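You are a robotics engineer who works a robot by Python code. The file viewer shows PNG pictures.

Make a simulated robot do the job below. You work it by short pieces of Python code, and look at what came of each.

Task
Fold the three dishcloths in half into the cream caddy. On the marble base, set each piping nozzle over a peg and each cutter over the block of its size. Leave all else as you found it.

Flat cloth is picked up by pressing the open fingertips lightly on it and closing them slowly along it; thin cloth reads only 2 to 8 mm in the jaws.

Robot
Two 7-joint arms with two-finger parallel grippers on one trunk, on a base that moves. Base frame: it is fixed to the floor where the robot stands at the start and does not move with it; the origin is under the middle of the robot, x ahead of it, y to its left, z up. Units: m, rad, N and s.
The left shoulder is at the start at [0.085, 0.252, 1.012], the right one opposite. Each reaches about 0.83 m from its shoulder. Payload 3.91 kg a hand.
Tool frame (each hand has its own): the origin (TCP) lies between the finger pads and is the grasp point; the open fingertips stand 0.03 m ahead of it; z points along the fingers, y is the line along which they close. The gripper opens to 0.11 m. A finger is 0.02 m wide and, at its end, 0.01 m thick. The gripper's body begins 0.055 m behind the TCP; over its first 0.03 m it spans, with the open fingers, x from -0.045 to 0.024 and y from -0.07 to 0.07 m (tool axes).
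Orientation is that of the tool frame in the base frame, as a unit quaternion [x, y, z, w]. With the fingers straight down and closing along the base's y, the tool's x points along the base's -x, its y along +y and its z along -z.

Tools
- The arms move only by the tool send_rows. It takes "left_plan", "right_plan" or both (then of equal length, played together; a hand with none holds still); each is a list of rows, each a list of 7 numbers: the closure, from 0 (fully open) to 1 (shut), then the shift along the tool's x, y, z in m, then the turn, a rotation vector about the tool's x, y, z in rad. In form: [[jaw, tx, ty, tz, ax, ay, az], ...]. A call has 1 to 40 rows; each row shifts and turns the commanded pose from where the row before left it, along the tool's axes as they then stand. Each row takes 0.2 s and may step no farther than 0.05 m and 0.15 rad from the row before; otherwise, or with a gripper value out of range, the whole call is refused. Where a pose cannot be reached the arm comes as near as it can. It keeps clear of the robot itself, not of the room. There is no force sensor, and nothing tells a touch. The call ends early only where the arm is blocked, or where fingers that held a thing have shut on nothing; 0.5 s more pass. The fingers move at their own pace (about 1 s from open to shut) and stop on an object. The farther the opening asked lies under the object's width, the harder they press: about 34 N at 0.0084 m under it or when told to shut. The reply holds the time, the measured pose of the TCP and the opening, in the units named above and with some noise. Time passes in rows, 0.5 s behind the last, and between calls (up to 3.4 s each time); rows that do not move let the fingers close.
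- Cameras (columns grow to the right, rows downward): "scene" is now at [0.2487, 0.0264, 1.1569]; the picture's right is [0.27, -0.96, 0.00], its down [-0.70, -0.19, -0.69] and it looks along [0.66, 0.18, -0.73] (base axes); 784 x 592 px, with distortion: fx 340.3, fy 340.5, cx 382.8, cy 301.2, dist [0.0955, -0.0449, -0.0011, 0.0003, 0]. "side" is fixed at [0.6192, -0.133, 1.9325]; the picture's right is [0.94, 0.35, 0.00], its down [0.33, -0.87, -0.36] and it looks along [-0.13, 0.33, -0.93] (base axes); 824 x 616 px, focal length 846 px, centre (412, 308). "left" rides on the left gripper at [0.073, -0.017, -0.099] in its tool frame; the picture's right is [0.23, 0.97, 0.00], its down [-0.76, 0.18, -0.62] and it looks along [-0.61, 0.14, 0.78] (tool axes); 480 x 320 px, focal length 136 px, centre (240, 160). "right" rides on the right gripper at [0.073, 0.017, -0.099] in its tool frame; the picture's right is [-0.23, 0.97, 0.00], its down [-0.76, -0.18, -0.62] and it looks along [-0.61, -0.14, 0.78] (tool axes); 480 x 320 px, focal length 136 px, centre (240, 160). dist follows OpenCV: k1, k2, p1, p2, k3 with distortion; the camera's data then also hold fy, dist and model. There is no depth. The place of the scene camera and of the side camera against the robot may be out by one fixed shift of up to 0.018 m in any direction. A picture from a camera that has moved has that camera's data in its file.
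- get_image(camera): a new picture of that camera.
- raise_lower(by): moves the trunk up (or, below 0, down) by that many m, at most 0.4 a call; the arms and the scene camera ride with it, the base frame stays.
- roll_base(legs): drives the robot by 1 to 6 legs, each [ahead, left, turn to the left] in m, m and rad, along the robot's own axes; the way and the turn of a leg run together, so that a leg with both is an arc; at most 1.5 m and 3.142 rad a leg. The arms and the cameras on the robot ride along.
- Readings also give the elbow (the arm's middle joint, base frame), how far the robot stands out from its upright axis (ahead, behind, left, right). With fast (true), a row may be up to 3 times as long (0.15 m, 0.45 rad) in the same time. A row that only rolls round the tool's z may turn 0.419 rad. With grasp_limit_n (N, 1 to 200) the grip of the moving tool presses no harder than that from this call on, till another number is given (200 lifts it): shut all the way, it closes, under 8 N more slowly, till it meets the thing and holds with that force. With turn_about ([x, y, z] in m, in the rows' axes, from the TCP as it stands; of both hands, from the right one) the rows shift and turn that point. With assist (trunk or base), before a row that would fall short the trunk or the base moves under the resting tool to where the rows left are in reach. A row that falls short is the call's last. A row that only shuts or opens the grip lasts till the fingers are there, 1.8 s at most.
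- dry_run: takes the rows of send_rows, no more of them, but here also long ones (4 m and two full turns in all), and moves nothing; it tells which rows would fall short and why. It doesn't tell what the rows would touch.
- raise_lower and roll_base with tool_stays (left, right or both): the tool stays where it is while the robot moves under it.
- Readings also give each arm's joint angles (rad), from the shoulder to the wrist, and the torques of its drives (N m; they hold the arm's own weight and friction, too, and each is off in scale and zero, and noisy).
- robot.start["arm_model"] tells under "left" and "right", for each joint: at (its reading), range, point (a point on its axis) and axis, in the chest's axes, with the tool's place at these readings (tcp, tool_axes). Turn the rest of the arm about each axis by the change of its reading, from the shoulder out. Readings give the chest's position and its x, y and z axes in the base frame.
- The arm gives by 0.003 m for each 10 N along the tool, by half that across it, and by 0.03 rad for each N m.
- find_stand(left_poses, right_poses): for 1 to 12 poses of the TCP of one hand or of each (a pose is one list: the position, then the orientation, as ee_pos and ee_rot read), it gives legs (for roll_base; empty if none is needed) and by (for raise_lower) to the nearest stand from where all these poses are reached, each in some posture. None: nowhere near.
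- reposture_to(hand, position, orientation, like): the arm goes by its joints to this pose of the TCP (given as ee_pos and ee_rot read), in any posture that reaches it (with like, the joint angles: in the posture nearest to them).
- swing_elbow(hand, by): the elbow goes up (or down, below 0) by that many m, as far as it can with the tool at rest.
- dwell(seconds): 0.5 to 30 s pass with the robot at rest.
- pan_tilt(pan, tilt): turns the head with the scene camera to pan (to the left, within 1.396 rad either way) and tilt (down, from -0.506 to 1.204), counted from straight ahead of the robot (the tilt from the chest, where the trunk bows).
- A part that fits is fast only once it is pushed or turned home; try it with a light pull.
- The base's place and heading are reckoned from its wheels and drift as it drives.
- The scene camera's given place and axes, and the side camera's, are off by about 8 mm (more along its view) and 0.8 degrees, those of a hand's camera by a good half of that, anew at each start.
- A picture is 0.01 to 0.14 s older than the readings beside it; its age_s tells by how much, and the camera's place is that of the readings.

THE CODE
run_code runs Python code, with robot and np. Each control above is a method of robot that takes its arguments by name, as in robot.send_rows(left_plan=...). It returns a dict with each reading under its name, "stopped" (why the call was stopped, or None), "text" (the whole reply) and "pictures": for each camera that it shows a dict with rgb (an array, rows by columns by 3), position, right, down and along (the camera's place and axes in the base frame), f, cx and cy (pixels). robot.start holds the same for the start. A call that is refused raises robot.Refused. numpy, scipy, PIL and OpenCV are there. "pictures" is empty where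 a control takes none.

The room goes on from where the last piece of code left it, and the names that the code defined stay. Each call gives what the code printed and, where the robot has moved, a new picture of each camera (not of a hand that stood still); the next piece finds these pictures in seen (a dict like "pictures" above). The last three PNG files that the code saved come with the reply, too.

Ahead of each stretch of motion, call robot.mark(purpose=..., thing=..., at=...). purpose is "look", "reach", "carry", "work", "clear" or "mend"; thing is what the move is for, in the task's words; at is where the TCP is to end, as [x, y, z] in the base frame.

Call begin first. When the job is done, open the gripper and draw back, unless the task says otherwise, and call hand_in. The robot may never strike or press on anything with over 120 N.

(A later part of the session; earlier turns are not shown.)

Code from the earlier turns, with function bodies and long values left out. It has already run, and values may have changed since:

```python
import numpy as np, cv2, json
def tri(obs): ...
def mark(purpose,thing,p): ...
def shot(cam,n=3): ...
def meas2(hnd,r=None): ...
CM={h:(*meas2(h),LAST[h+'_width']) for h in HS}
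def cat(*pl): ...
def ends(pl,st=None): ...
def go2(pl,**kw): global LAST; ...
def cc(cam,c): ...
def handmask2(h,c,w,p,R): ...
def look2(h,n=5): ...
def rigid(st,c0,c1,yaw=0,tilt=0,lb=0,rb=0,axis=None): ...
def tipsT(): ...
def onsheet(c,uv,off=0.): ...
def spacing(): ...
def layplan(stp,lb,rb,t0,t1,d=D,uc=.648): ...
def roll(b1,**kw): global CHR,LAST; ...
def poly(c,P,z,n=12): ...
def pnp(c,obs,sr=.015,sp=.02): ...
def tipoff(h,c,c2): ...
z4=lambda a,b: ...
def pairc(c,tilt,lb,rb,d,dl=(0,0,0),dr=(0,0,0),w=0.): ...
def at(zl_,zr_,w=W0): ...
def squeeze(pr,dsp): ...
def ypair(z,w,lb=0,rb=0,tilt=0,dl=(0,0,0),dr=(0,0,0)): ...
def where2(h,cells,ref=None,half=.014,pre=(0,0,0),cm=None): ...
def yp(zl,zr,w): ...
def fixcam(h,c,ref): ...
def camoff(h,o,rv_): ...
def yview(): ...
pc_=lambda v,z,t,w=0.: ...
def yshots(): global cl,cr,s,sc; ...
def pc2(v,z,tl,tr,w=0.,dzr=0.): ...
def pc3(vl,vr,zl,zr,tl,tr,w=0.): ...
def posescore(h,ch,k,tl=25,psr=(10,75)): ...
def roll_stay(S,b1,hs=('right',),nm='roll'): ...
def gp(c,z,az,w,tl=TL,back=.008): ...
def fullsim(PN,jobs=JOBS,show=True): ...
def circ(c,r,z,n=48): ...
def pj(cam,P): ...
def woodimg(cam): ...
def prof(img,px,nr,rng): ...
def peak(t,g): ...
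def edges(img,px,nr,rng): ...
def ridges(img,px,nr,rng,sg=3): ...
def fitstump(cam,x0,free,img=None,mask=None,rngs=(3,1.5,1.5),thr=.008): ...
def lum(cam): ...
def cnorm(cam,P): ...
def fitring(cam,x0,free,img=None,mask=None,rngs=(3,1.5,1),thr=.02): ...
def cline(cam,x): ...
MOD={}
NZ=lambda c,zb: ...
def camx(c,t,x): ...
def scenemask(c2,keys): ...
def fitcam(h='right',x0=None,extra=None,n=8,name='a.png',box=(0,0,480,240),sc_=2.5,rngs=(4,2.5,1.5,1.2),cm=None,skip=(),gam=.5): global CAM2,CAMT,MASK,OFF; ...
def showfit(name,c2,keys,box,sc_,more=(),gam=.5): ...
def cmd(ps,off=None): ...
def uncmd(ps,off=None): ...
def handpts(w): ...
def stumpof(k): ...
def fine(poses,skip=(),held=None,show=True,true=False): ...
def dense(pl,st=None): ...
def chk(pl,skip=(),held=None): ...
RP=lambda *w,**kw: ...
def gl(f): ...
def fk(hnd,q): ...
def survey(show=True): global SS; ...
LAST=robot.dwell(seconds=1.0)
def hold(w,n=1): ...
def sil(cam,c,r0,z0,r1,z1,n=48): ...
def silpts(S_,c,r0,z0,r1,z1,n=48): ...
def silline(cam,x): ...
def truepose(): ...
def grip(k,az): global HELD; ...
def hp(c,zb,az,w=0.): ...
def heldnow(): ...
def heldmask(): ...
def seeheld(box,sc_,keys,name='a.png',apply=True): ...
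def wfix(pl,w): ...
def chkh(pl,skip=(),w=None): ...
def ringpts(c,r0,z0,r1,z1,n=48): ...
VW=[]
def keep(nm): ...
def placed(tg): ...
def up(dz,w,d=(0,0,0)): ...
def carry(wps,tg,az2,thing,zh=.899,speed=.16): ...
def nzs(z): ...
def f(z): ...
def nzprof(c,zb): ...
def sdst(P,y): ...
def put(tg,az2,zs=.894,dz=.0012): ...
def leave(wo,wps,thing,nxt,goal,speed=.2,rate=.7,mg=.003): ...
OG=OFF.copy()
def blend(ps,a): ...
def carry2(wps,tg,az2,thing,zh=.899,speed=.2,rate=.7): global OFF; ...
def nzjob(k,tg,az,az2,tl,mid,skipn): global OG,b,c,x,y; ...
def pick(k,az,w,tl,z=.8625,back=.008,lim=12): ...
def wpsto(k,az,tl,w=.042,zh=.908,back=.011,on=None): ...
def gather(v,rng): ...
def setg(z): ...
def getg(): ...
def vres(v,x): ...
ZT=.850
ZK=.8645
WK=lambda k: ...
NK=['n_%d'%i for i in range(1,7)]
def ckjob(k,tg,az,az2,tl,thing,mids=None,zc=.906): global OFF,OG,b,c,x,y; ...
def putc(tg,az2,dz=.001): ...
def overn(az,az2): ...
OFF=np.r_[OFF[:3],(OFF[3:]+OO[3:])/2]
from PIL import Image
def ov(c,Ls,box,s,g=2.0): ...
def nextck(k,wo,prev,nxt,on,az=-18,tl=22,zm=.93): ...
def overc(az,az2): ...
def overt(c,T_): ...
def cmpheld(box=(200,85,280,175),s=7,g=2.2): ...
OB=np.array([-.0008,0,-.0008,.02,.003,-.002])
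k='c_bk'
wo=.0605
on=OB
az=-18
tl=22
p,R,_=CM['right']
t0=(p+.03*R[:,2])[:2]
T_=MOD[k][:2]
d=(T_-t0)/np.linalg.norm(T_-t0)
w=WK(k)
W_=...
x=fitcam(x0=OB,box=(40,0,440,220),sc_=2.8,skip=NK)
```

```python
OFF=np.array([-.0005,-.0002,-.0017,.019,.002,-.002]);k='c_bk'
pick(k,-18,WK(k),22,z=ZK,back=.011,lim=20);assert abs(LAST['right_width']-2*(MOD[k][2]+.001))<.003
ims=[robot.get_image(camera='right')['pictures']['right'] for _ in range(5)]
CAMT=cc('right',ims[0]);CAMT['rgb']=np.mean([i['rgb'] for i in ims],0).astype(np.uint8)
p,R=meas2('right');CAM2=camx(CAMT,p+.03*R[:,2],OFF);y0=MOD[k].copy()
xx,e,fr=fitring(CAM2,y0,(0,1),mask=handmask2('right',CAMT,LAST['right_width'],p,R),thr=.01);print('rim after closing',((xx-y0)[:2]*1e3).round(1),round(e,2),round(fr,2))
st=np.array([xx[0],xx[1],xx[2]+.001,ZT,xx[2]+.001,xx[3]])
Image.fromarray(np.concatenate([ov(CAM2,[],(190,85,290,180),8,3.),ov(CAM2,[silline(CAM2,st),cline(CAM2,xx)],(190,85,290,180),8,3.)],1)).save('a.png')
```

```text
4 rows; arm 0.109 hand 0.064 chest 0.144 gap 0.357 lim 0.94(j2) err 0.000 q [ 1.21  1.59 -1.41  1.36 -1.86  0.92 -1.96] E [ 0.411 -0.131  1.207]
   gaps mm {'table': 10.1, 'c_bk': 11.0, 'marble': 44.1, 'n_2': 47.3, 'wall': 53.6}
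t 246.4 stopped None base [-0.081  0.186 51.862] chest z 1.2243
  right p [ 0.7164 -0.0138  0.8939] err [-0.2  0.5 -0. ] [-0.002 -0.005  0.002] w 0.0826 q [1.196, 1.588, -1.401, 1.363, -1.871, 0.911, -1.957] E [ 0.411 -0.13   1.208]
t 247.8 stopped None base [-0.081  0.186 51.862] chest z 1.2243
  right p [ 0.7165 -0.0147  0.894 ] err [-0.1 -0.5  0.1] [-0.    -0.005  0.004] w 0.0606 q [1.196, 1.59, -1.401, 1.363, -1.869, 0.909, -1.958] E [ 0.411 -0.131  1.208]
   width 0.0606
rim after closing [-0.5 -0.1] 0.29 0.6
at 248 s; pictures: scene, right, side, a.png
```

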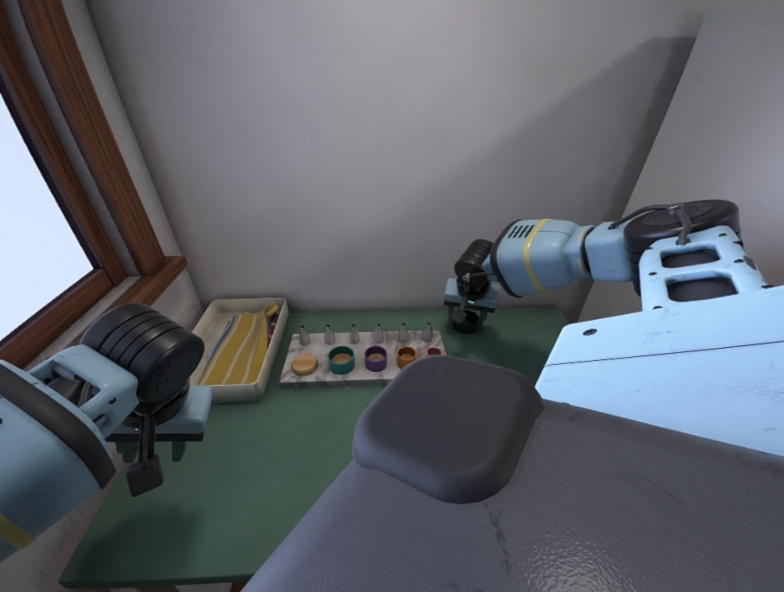

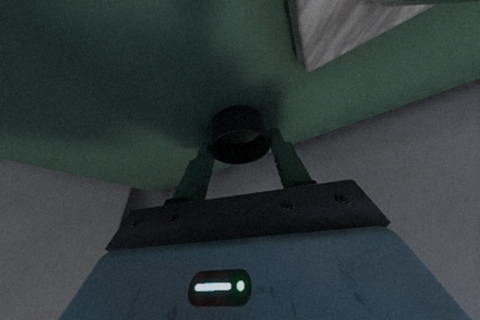

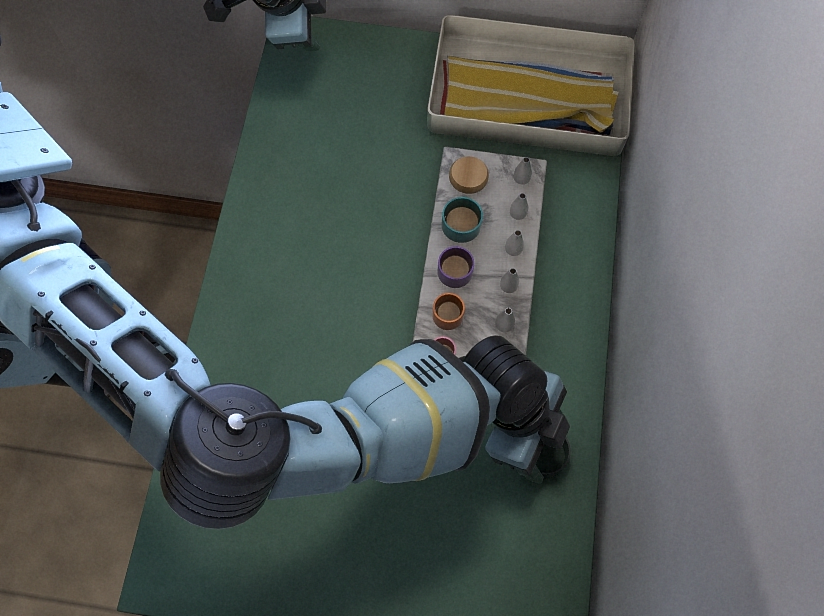

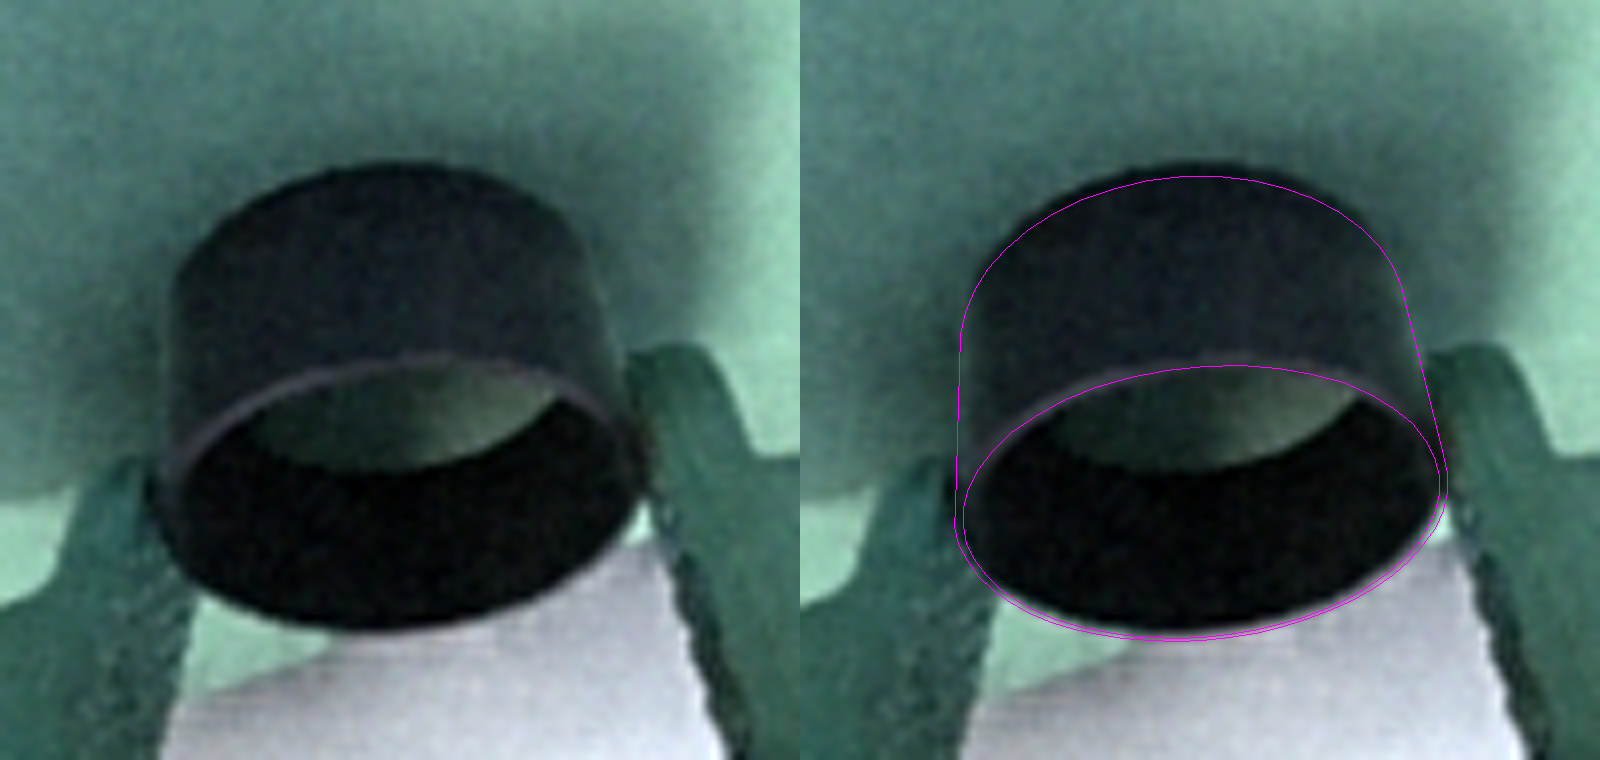

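```python
MOD[k]=xx.copy();MOD[k][:2]-=.0012*np.array([np.cos(np.radians(-18)),np.sin(np.radians(-18))]);GRASPIM=dict(CAM2)
grip(k,-18);c=HELD['y'][:2];OG=OFF.copy();T_=MOD['b_5'][:2];d=(T_-c)/np.linalg.norm(T_-c)
OP=np.array([-.0045,-.004,-.001,.024,.005,.002])
wps=[(hp(c,.872,-18),0),(hp(c+.02*d,.908,-18),.1),(hp(c+.075*d,.929,-18),.25),(hp(T_-.10*d,.929,-18),.8),(hp(T_-.04*d,.919,-18),.95),(hp(T_-.007*d,.904,-18),1)]
carry2(wps,'b_5',-18,'black cutter',zh=.887)
x=fitcam(extra=heldmask(),name=None,skip=NK);keep('b_5 hover');b,x,y=seeheld((100,20,380,200),3.8,['c_te','b_5','c_pu','c_or','c_pk'])
print('   cutter minus block mm',((x[:2]-T_)*1e3).round(1),((b[:2]-T_)*1e3).round(1))
```

```text
in hand mm [10.9  0.2 41.3]
   13 rows; arm 0.110 hand 0.065 chest 0.109 gap 0.088 lim 0.33(j6) err 0.000 q [ 1.43  0.86 -1.25  1.48 -2.23  1.64 -1.35] E [0.457 0.089 1.126]
   gaps mm {'b_5': 4.8, 'table': 6.5, 'c_te': 14.4, 'n_3': 14.8, 'n_4': 15.4}
   16 rows; arm 0.110 hand 0.065 chest 0.108 gap 0.088 lim 0.33(j6) err 0.000 q [ 1.41  0.85 -1.26  1.46 -2.24  1.61 -1.34] E [0.454 0.09  1.119]
   gaps mm {'marble': 1.0, 'c_te': 5.6, 'table': 7.1, 'n_3': 16.0, 'n_4': 16.0}
t 250.8 stopped None base [-0.081  0.186 51.862] chest z 1.2232
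  right p [0.5778 0.3653 0.9301] err [-1.1 -0.3 -0.1] [-0.001 -0.003  0.001] w 0.0606 q [1.478, 0.867, -1.326, 1.489, -2.194, 1.616, -1.325] E [0.459 0.089 1.135]
off mm [-3.4 -4.6 -2.3] turn [ 0.0145  0.0083 -0.0022] sd [0.4 0.4 0.6] | b_5:28/0.12 c_pk:72/0.16 c_or:72/0.12 c_pu:64/0.38 c_te:28/0.22
   true tip [0.5854 0.3565 0.9002]
   held base [0.5797 0.3584 0.8856] rim seen off by mm [ 2.5 -0.3] res 0.19 frac 0.60
   cutter minus block mm [ 2.5 -1.3] [-0. -1.]
at 251 s; pictures: scene, right, side, a.png
```

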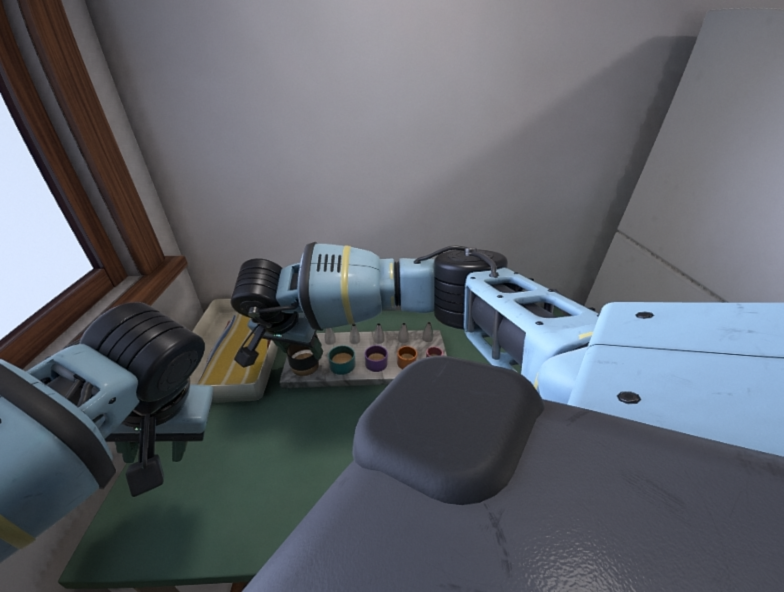

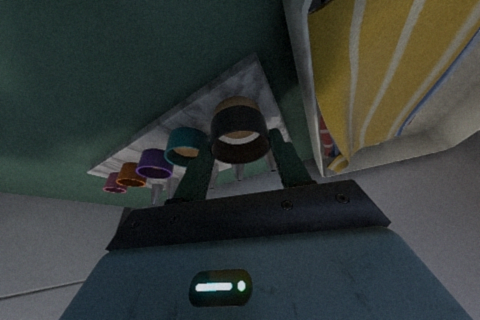

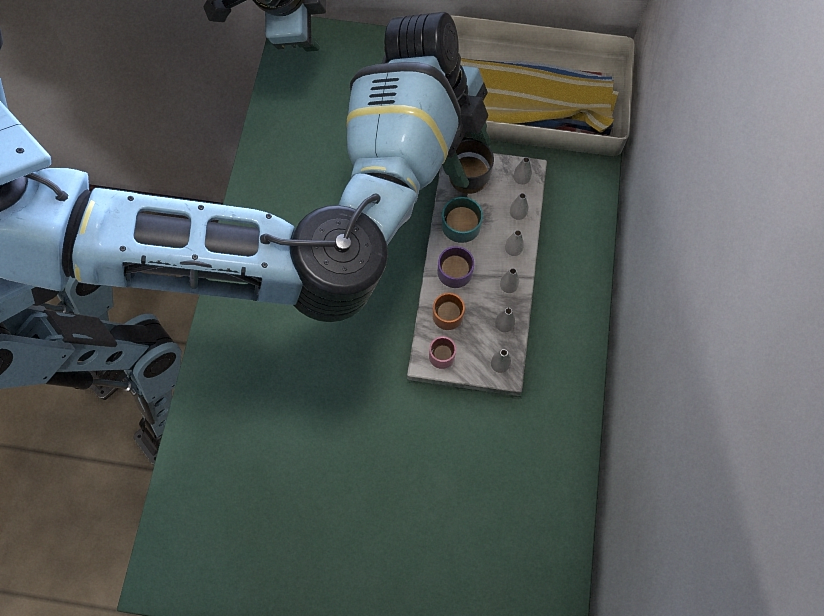

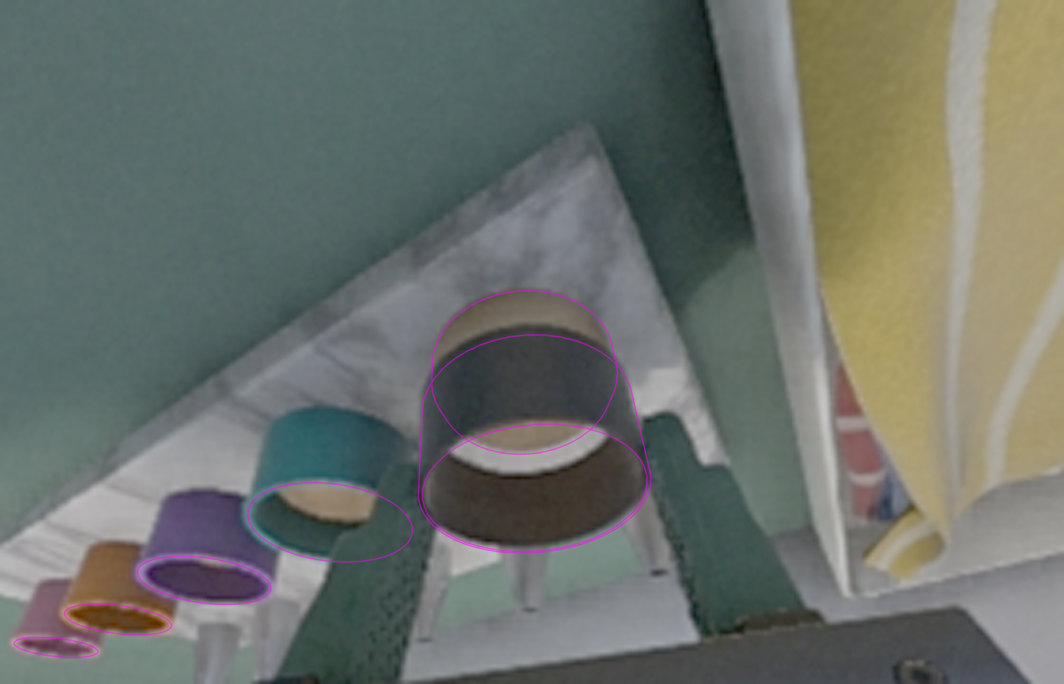

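```python
ims=[robot.get_image(camera='right')['pictures']['right']['rgb'] for _ in range(6)]
C_=dict(CAM2);C_['rgb']=np.mean(ims,0).astype(np.uint8);r=MOD['c_bk'][2]
out=[]
for cx in (b[:2],(b[:2]+x[:2])/2):
    L=[pj(C_,circ(cx,r+.001,b[2],72)),pj(C_,circ(cx,r-.001,b[2],72)),pj(C_,circ(cx,r,b[2]+.028,72)),silline(C_,MOD['b_5']),pj(C_,circ(MOD['b_5'],.0259,.8805,72))]
    out.append(ov(C_,L,(195,88,285,175),9,1.8))
Image.fromarray(np.concatenate(out,1)).save('a.png')
```

```text
at 251 s; pictures: a.png
```

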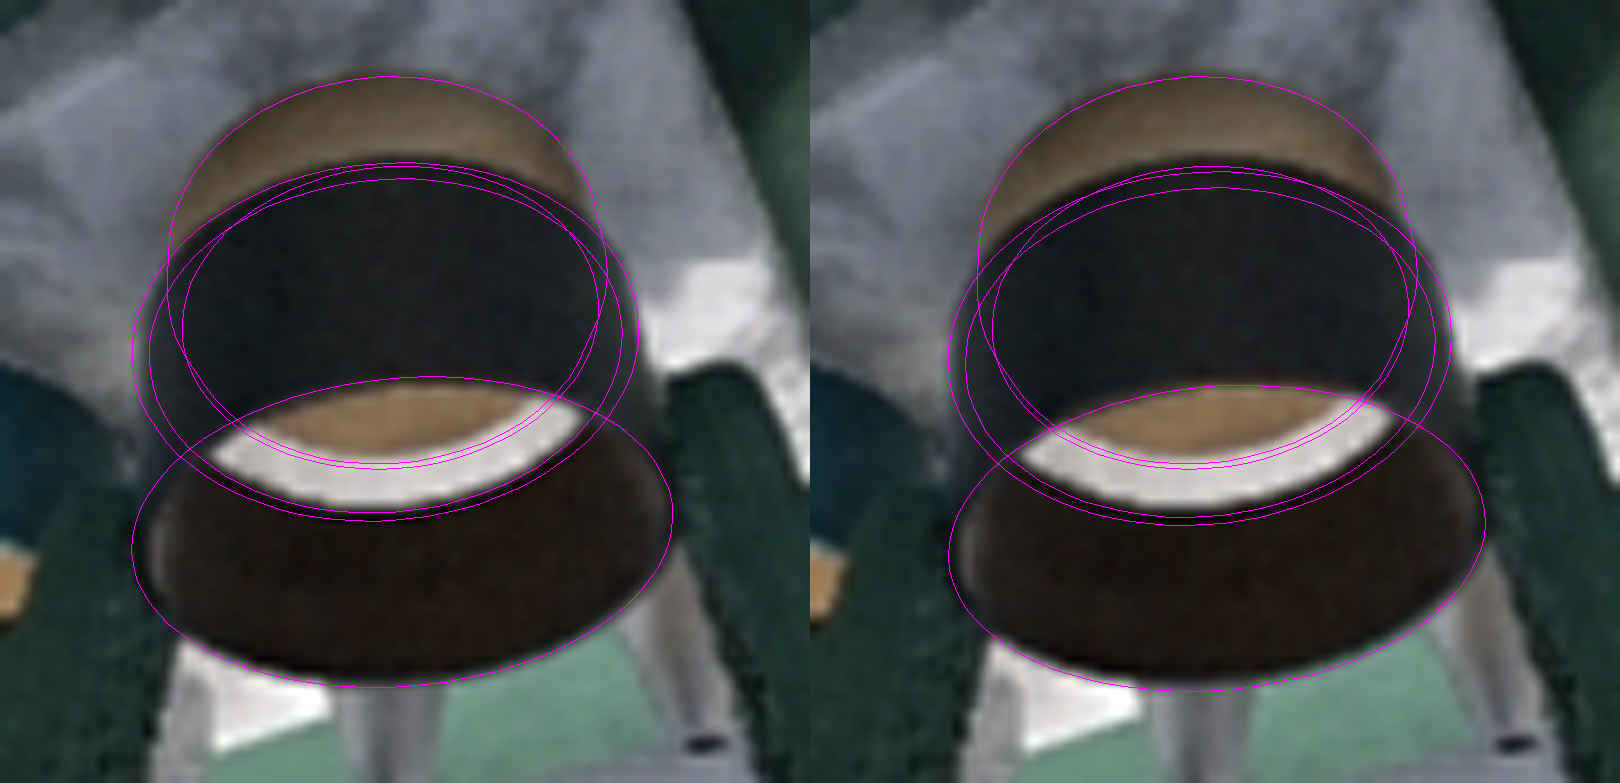

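```python
x=b.copy();putc('b_5',-18,dz=.0007)
x=fitcam(extra=heldmask(),name=None,skip=NK);b,x,y=seeheld((100,20,380,200),3.8,['c_te','c_pu'])
print('cutter minus block',((b[:2]-MOD['b_5'][:2])*1e3).round(1))
```

```text
corr mm [-0.4  0.7] down mm 16.9
   3 rows; arm 0.139 hand 0.167 chest 0.108 gap 0.091 lim 0.40(j6) err 0.000 q [ 1.46  0.86 -1.33  1.46 -2.21  1.58 -1.32] E [0.457 0.091 1.128]
   gaps mm {'marble': 0.5, 'c_te': 5.9, 'table': 18.0, 'caddy': 23.4, 'n_5': 32.3}
t 251.7 stopped None base [-0.081  0.186 51.862] chest z 1.2234
  right p [0.5772 0.3661 0.9131] err [-1.3 -0.2 -0.2] [-0.001 -0.003  0.003] w 0.0606 q [1.475, 0.859, -1.368, 1.468, -2.194, 1.573, -1.309] E [0.458 0.091 1.132]
   err mm [-1.3 -0.2 -0.2]
off mm [-4.8 -3.5 -1.6] turn [0.0163 0.0146 0.0028] sd [1.4 2.2 1.4] | c_pk:72/0.11 c_or:72/0.12 c_pu:54/0.28 c_te:23/0.18
   true tip [0.5833 0.3584 0.8838]
   held base [0.5775 0.3603 0.8693] rim seen off by mm [ 2.9 -0.7] res 0.20 frac 0.58
cutter minus block [-2.2  0.9]
at 252 s; pictures: scene, right, side, a.png
```

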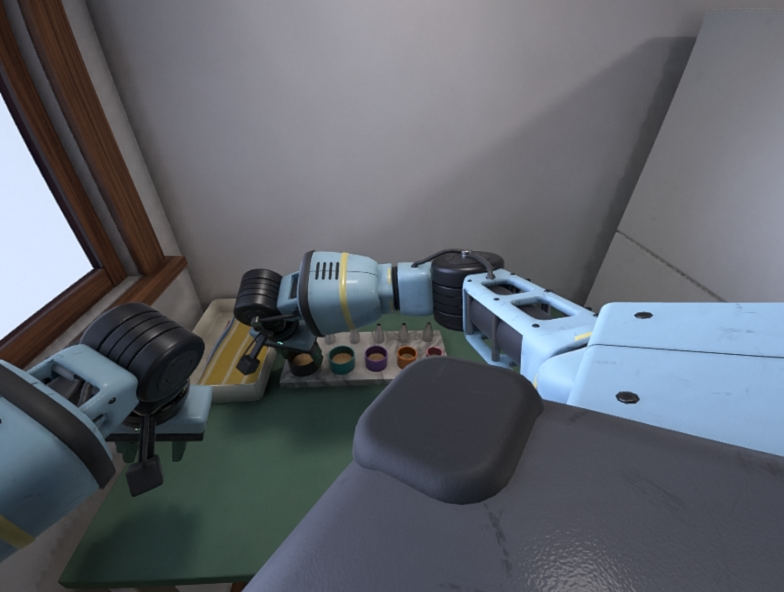

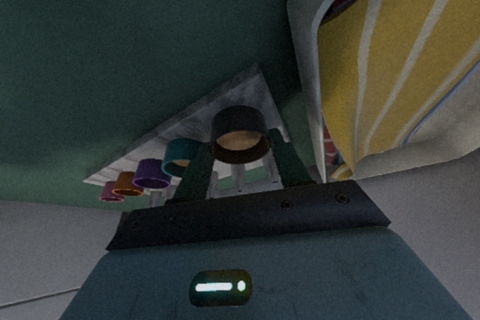

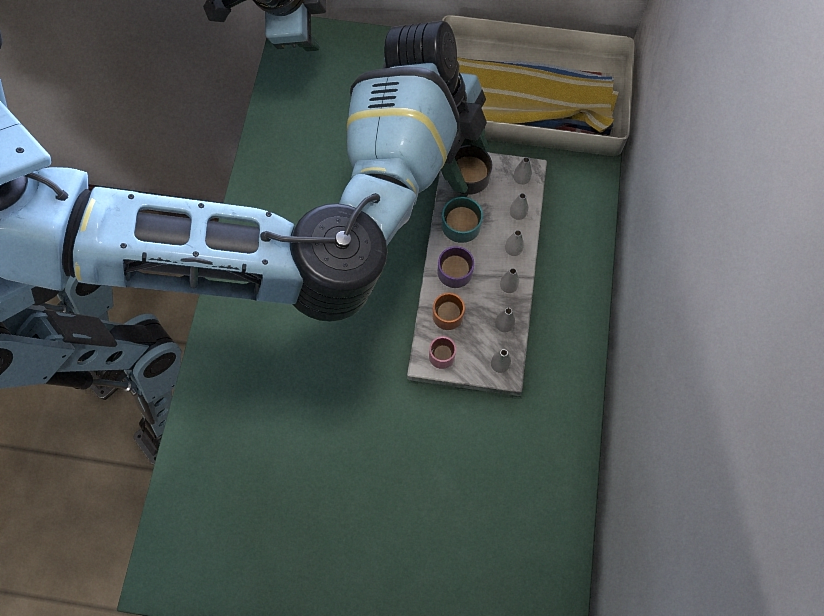

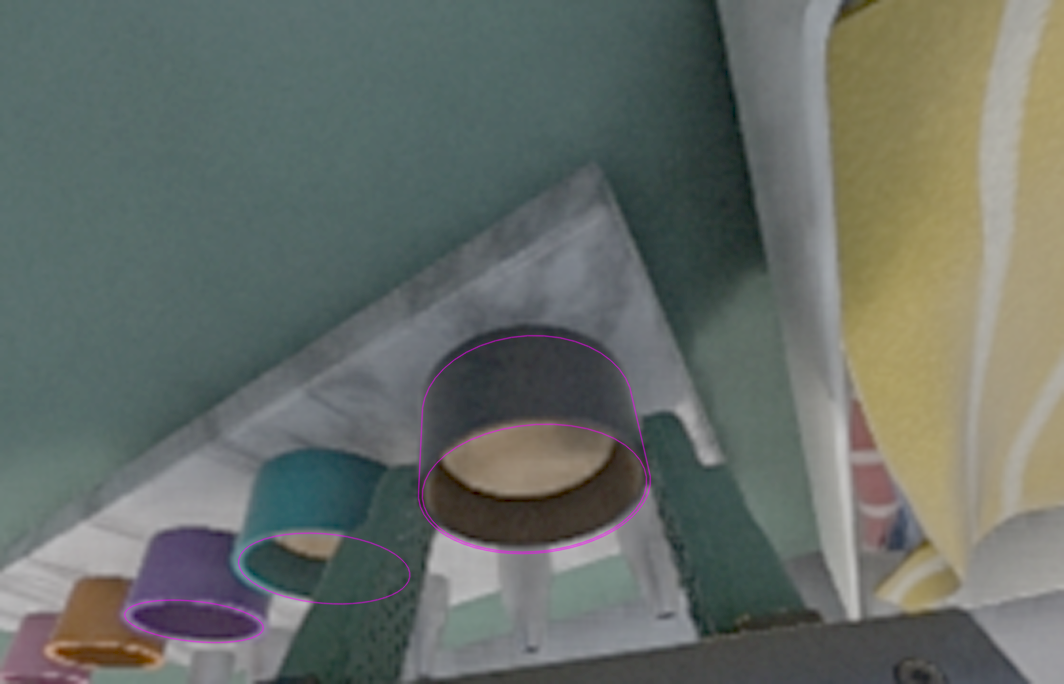

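```python
im=np.mean([robot.get_image(camera='right')['pictures']['right']['rgb'] for _ in range(6)],0)
cr=im[0:200,280:480];cr=(255*(cr/255)**.6).astype(np.uint8);Image.fromarray(cv2.resize(cr,None,fx=5,fy=5,interpolation=cv2.INTER_CUBIC)).save('a.png')
im=np.mean([robot.get_image(camera='side')['pictures']['side']['rgb'] for _ in range(6)],0)
cr=im[0:170,415:650];cr=(255*(cr/255)**.75).astype(np.uint8);Image.fromarray(cv2.resize(cr,None,fx=5.5,fy=5.5,interpolation=cv2.INTER_CUBIC)).save('b.png')
im=np.mean([robot.get_image(camera='left')['pictures']['left']['rgb'] for _ in range(6)],0)
cr=(255*(im/255)**.65).astype(np.uint8);Image.fromarray(cv2.resize(cr,None,fx=2.8,fy=2.8,interpolation=cv2.INTER_CUBIC)).save('c.png')
```

```text
at 252 s; pictures: a.png, b.png, c.png
```

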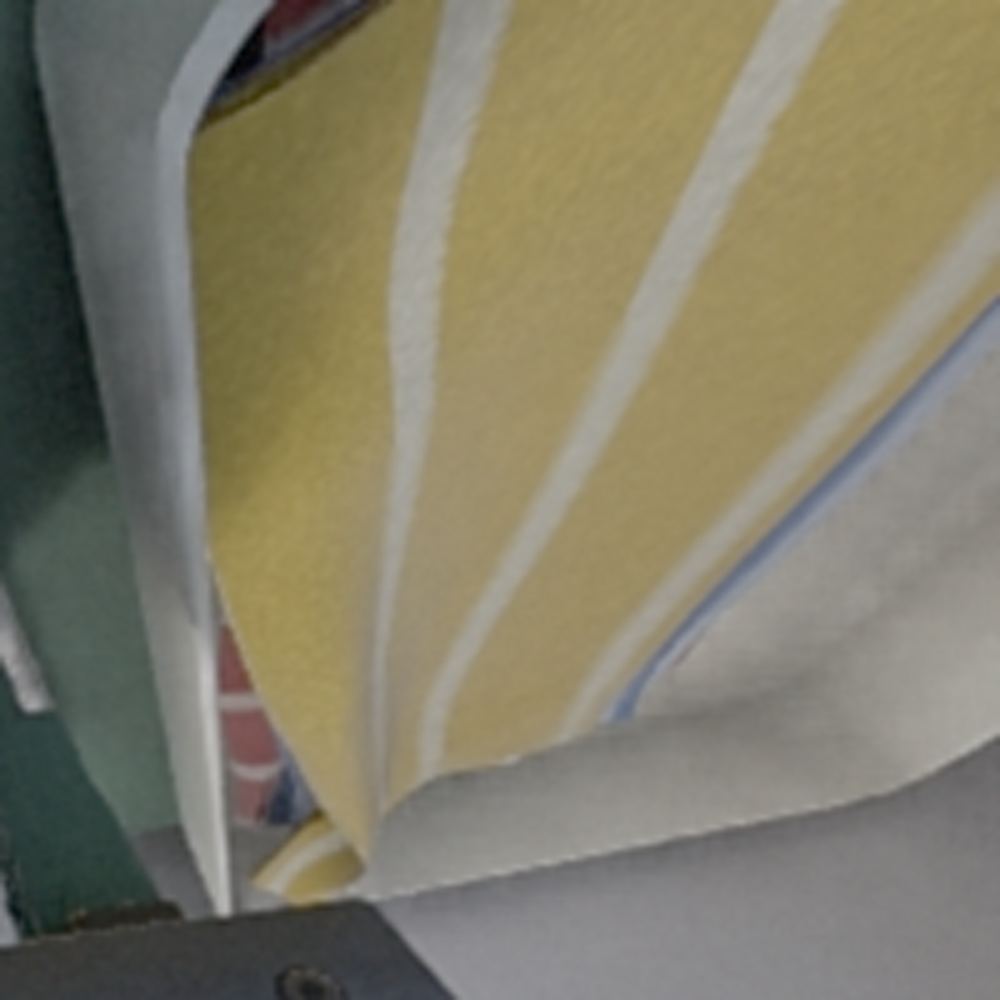

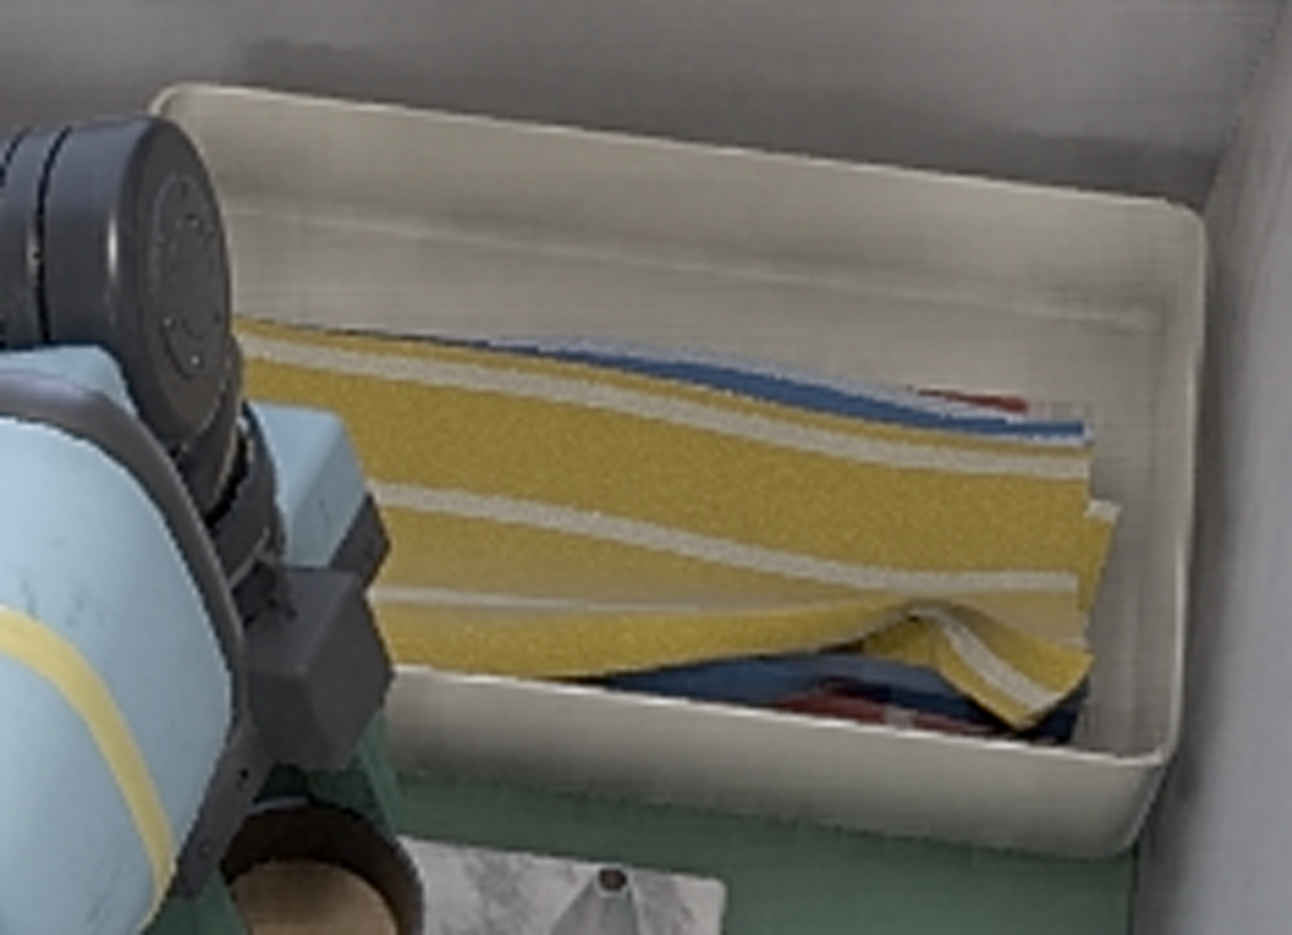

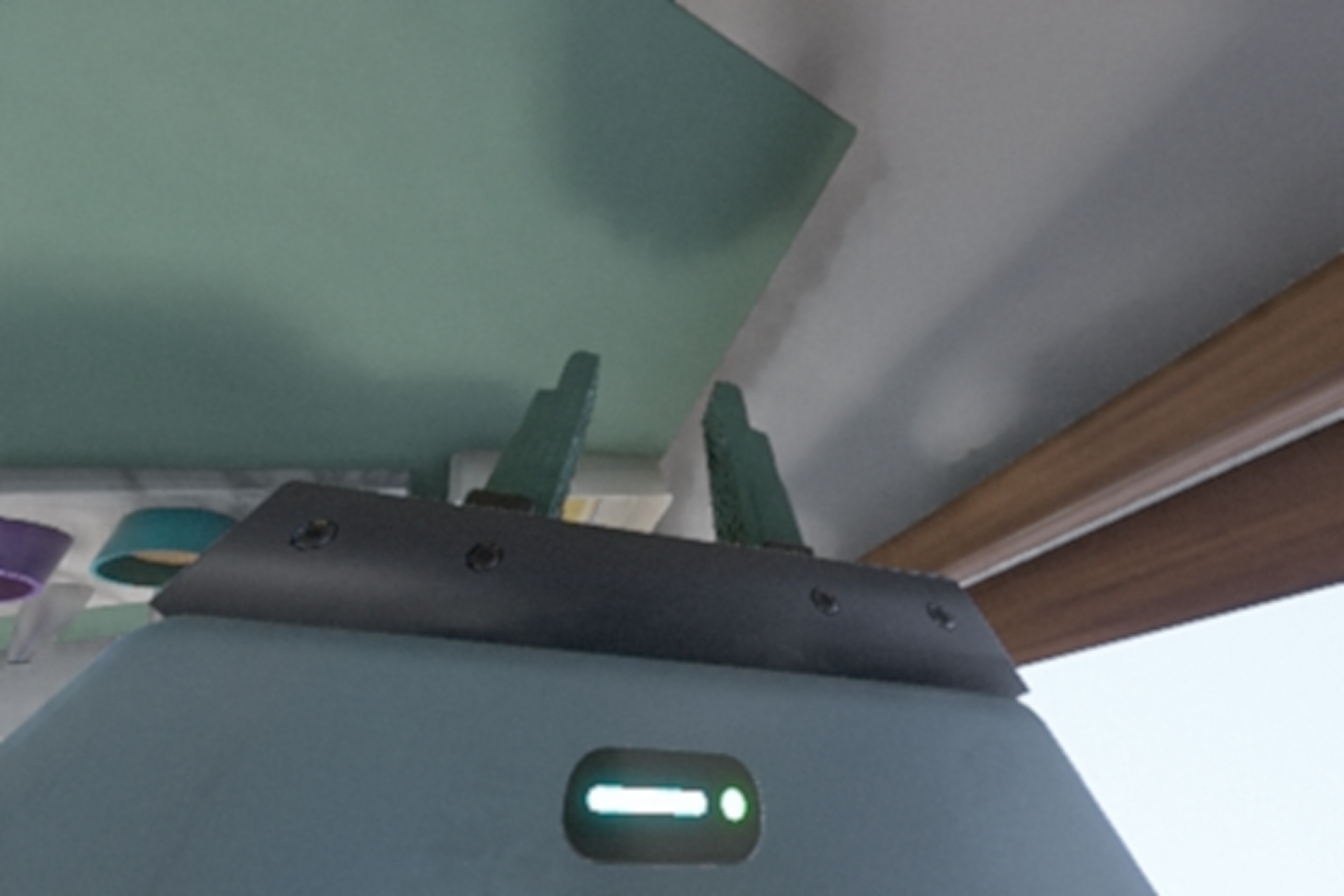

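```python
SS=shot('side',6)
P=[((600.5,132.4),(331,177)),((581.4,110.4),(355,172)),((613,119),(341,181)),((612.8,81),(393,146)),((610.5,106),(366,155))]
for a,b_ in P:
    try: print(tri([(SS,*a),(CAM2,*b_)]))
    except Exception as e: print('err',e);break
```

```text
err too many values to unpack (expected 2)
at 252 s; pictures: none, as the robot has not moved
```

```python
for a,b_ in P:
    X_,r_=tri([(SS,np.array(a)),(CAM2,np.array(b_))]);print(X_.round(3),r_)
```

```text
[0.651 0.59  0.89 ] [array([ 0.1, -0.1]), array([-0.3, -0.1])]
[0.615 0.61  0.9  ] [array([ 0.1, -0.7]), array([-1. , -0.2])]
[0.662 0.608 0.899] [array([-0.3,  1.8]), array([1.6, 0.4])]
[0.646 0.701 0.859] [array([-0.1,  2.8]), array([3.3, 0.3])]
[0.653 0.659 0.861] [array([-0. ,  0.3]), array([0.2, 0. ])]
at 252 s; pictures: none, as the robot has not moved
```

```python
CAM_LOW=dict(CAM2);CAM_LOW['rgb']=np.mean([robot.get_image(camera='right')['pictures']['right']['rgb'] for _ in range(6)],0).astype(np.uint8)
OFF=np.array([-.0038,-.0042,-.0017,.016,.008,0.]);placed('b_5')
po=hold(.0675);pl=RP(up(.024,.0675),up(.07,.0675),start=ends(po),speed=.15)
sv=CM['right'];CM['right']=po['right'][0]
try: ok,D=chk(pl)
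finally: CM['right']=sv
assert ok and min(D.values())>.001
mark('clear','black cutter',pl['right'][-1][0]);go2(cat(po,pl)) if False else (go2(po),go2(pl))
x=fitcam(x0=OFF,box=(40,0,440,220),sc_=2.8,skip=NK);survey()
```

```text
4 rows; arm 0.152 hand 0.166 chest 0.109 gap 0.083 lim 0.30(j6) err 0.000 q [ 1.58  0.89 -1.32  1.53 -2.13  1.7  -1.34] E [0.464 0.087 1.159]
   gaps mm {'c_bk': 2.4, 'c_te': 4.9, 'marble': 16.0, 'caddy': 21.0, 'table': 33.5}
t 252.3 stopped None base [-0.081  0.186 51.862] chest z 1.2234
  right p [0.5771 0.3662 0.9132] err [-1.4 -0.1 -0.1] [-0.001 -0.003  0.003] w 0.0675 q [1.475, 0.859, -1.368, 1.468, -2.194, 1.571, -1.309] E [0.458 0.091 1.132]
t 253.5 stopped None base [-0.081  0.186 51.862] chest z 1.2234
  right p [0.5771 0.3657 0.9837] err [-1.4 -0.6  0.4] [-0.    -0.001  0.001] w 0.0675 q [1.578, 0.892, -1.323, 1.536, -2.131, 1.707, -1.337] E [0.464 0.086 1.159]
off mm [-4.8 -4.1 -2.7] turn [0.0143 0.0091 0.0069] sd [0.5 0.4 0.7] | c_pk:72/0.17 c_or:72/0.12 c_pu:72/0.22 c_te:57/0.20 c_bk:64/0.29
   true tip [0.5831 0.3574 0.9533]
c_pk [-0.8  0.7] 0.07/1.0 | c_or [-0.9  0.8] 0.06/1.0 | c_pu [0.3 1.2] 0.14/1.0 | c_te [-0.5  1.5] 0.10/1.0 | c_bk [1.1 3.6] 0.59/0.8 | n_1 [0.2 0.6] 0.29/1.0 | n_2 [0.7 0.3] 0.25/1.0 | n_3 [-0.2  0.6] 0.34/1.0 | n_4 [-0.6  0.8] 0.32/1.0 | n_5 [0.1 1.3] 0.16/1.0 | n_6 [0.5 1. ] 0.29/1.0
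at 254 s; pictures: scene, right, side, a.png
```

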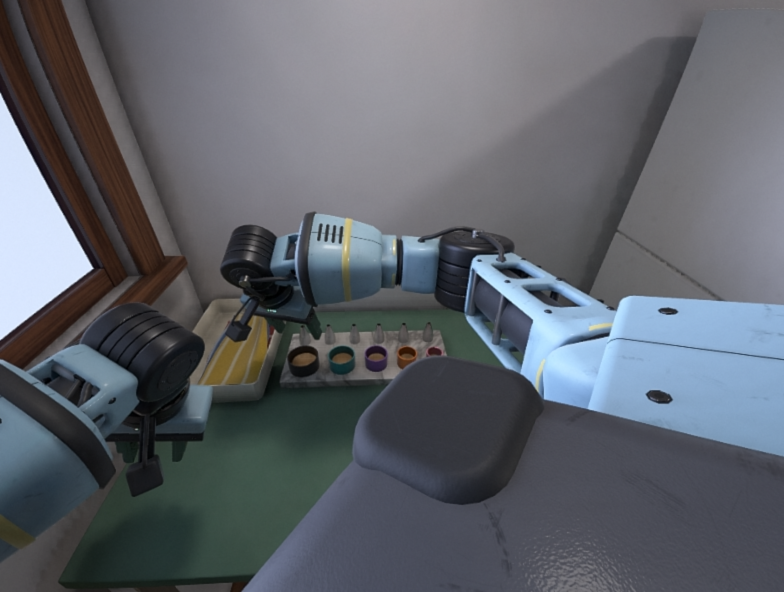

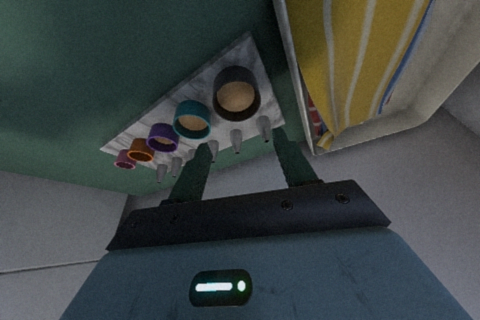

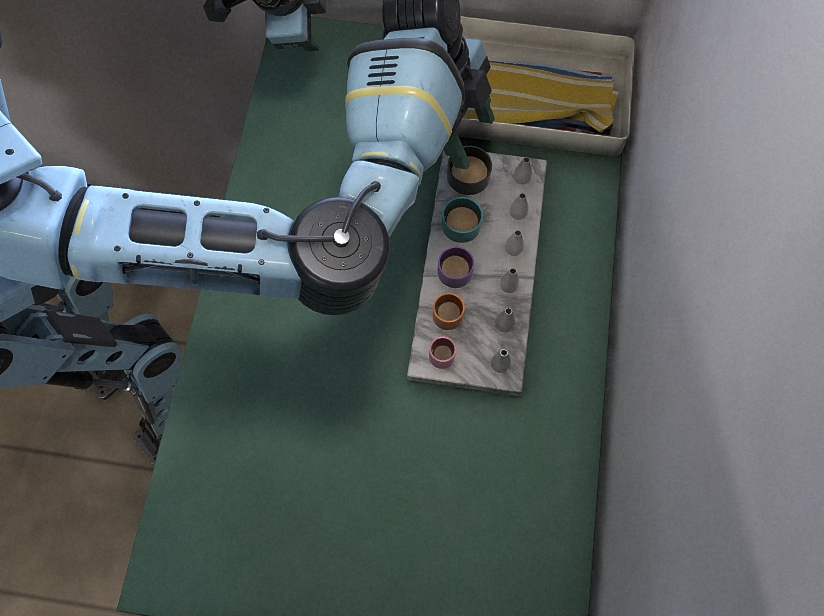

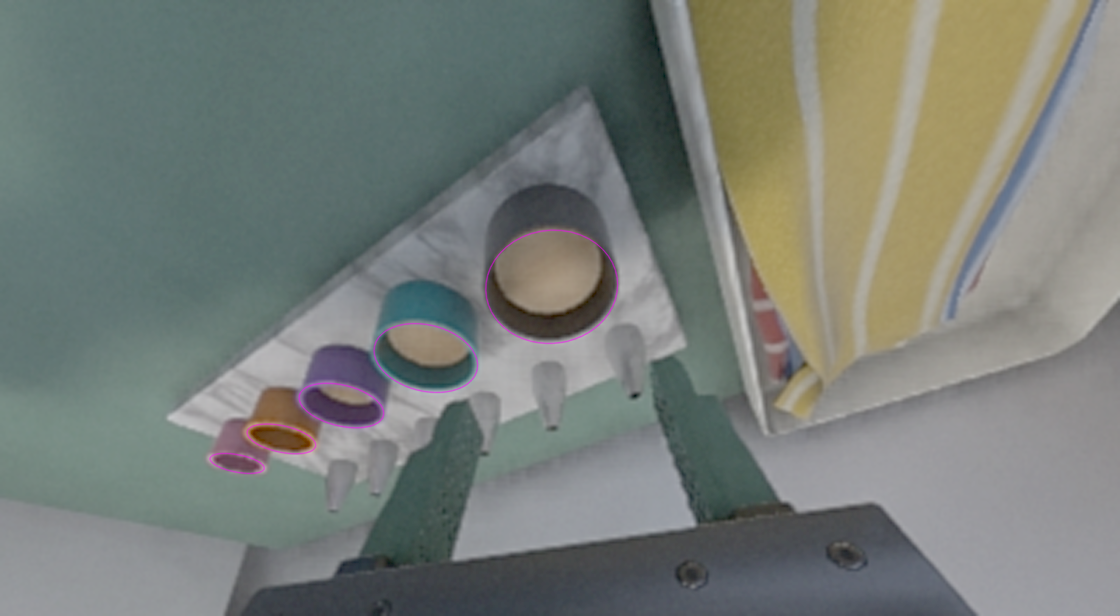

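```python
CAM_HI=dict(CAM2);CAM_HI['rgb']=np.mean([robot.get_image(camera='right')['pictures']['right']['rgb'] for _ in range(8)],0).astype(np.uint8)
SS=shot('side',10)
def zz(c,box,s,name,g=.6,pts=()):
    x0,y0,x1,y1=box;cr=(255*(c['rgb'][y0:y1,x0:x1]/255)**g).astype(np.uint8);big=np.ascontiguousarray(cv2.resize(cr,None,fx=s,fy=s,interpolation=cv2.INTER_CUBIC))
    for xx_ in range((x0//10+1)*10,x1,10): cv2.line(big,(int((xx_-x0)*s),0),(int((xx_-x0)*s),8),(255,0,255));cv2.putText(big,str(xx_),(int((xx_-x0)*s)-14,22),0,.42,(255,0,255))
    for yy_ in range((y0//10+1)*10,y1,10): cv2.line(big,(0,int((yy_-y0)*s)),(8,int((yy_-y0)*s)),(255,0,255));cv2.putText(big,str(yy_),(10,int((yy_-y0)*s)+4),0,.42,(255,0,255))
    for q in pts: cv2.circle(big,tuple(((np.array(q)-[x0,y0])*s).astype(int)),2,(255,0,0),-1)
    Image.fromarray(big).save(name)
zz(CAM_HI,(285,60,405,165),9,'a.png');zz(SS,(520,55,640,150),10,'b.png',.75)
SC=shot('scene',8);zz(SC,(195,290,300,400),9,'c.png',.75)
```

```text
at 254 s; pictures: a.png, b.png, c.png
```

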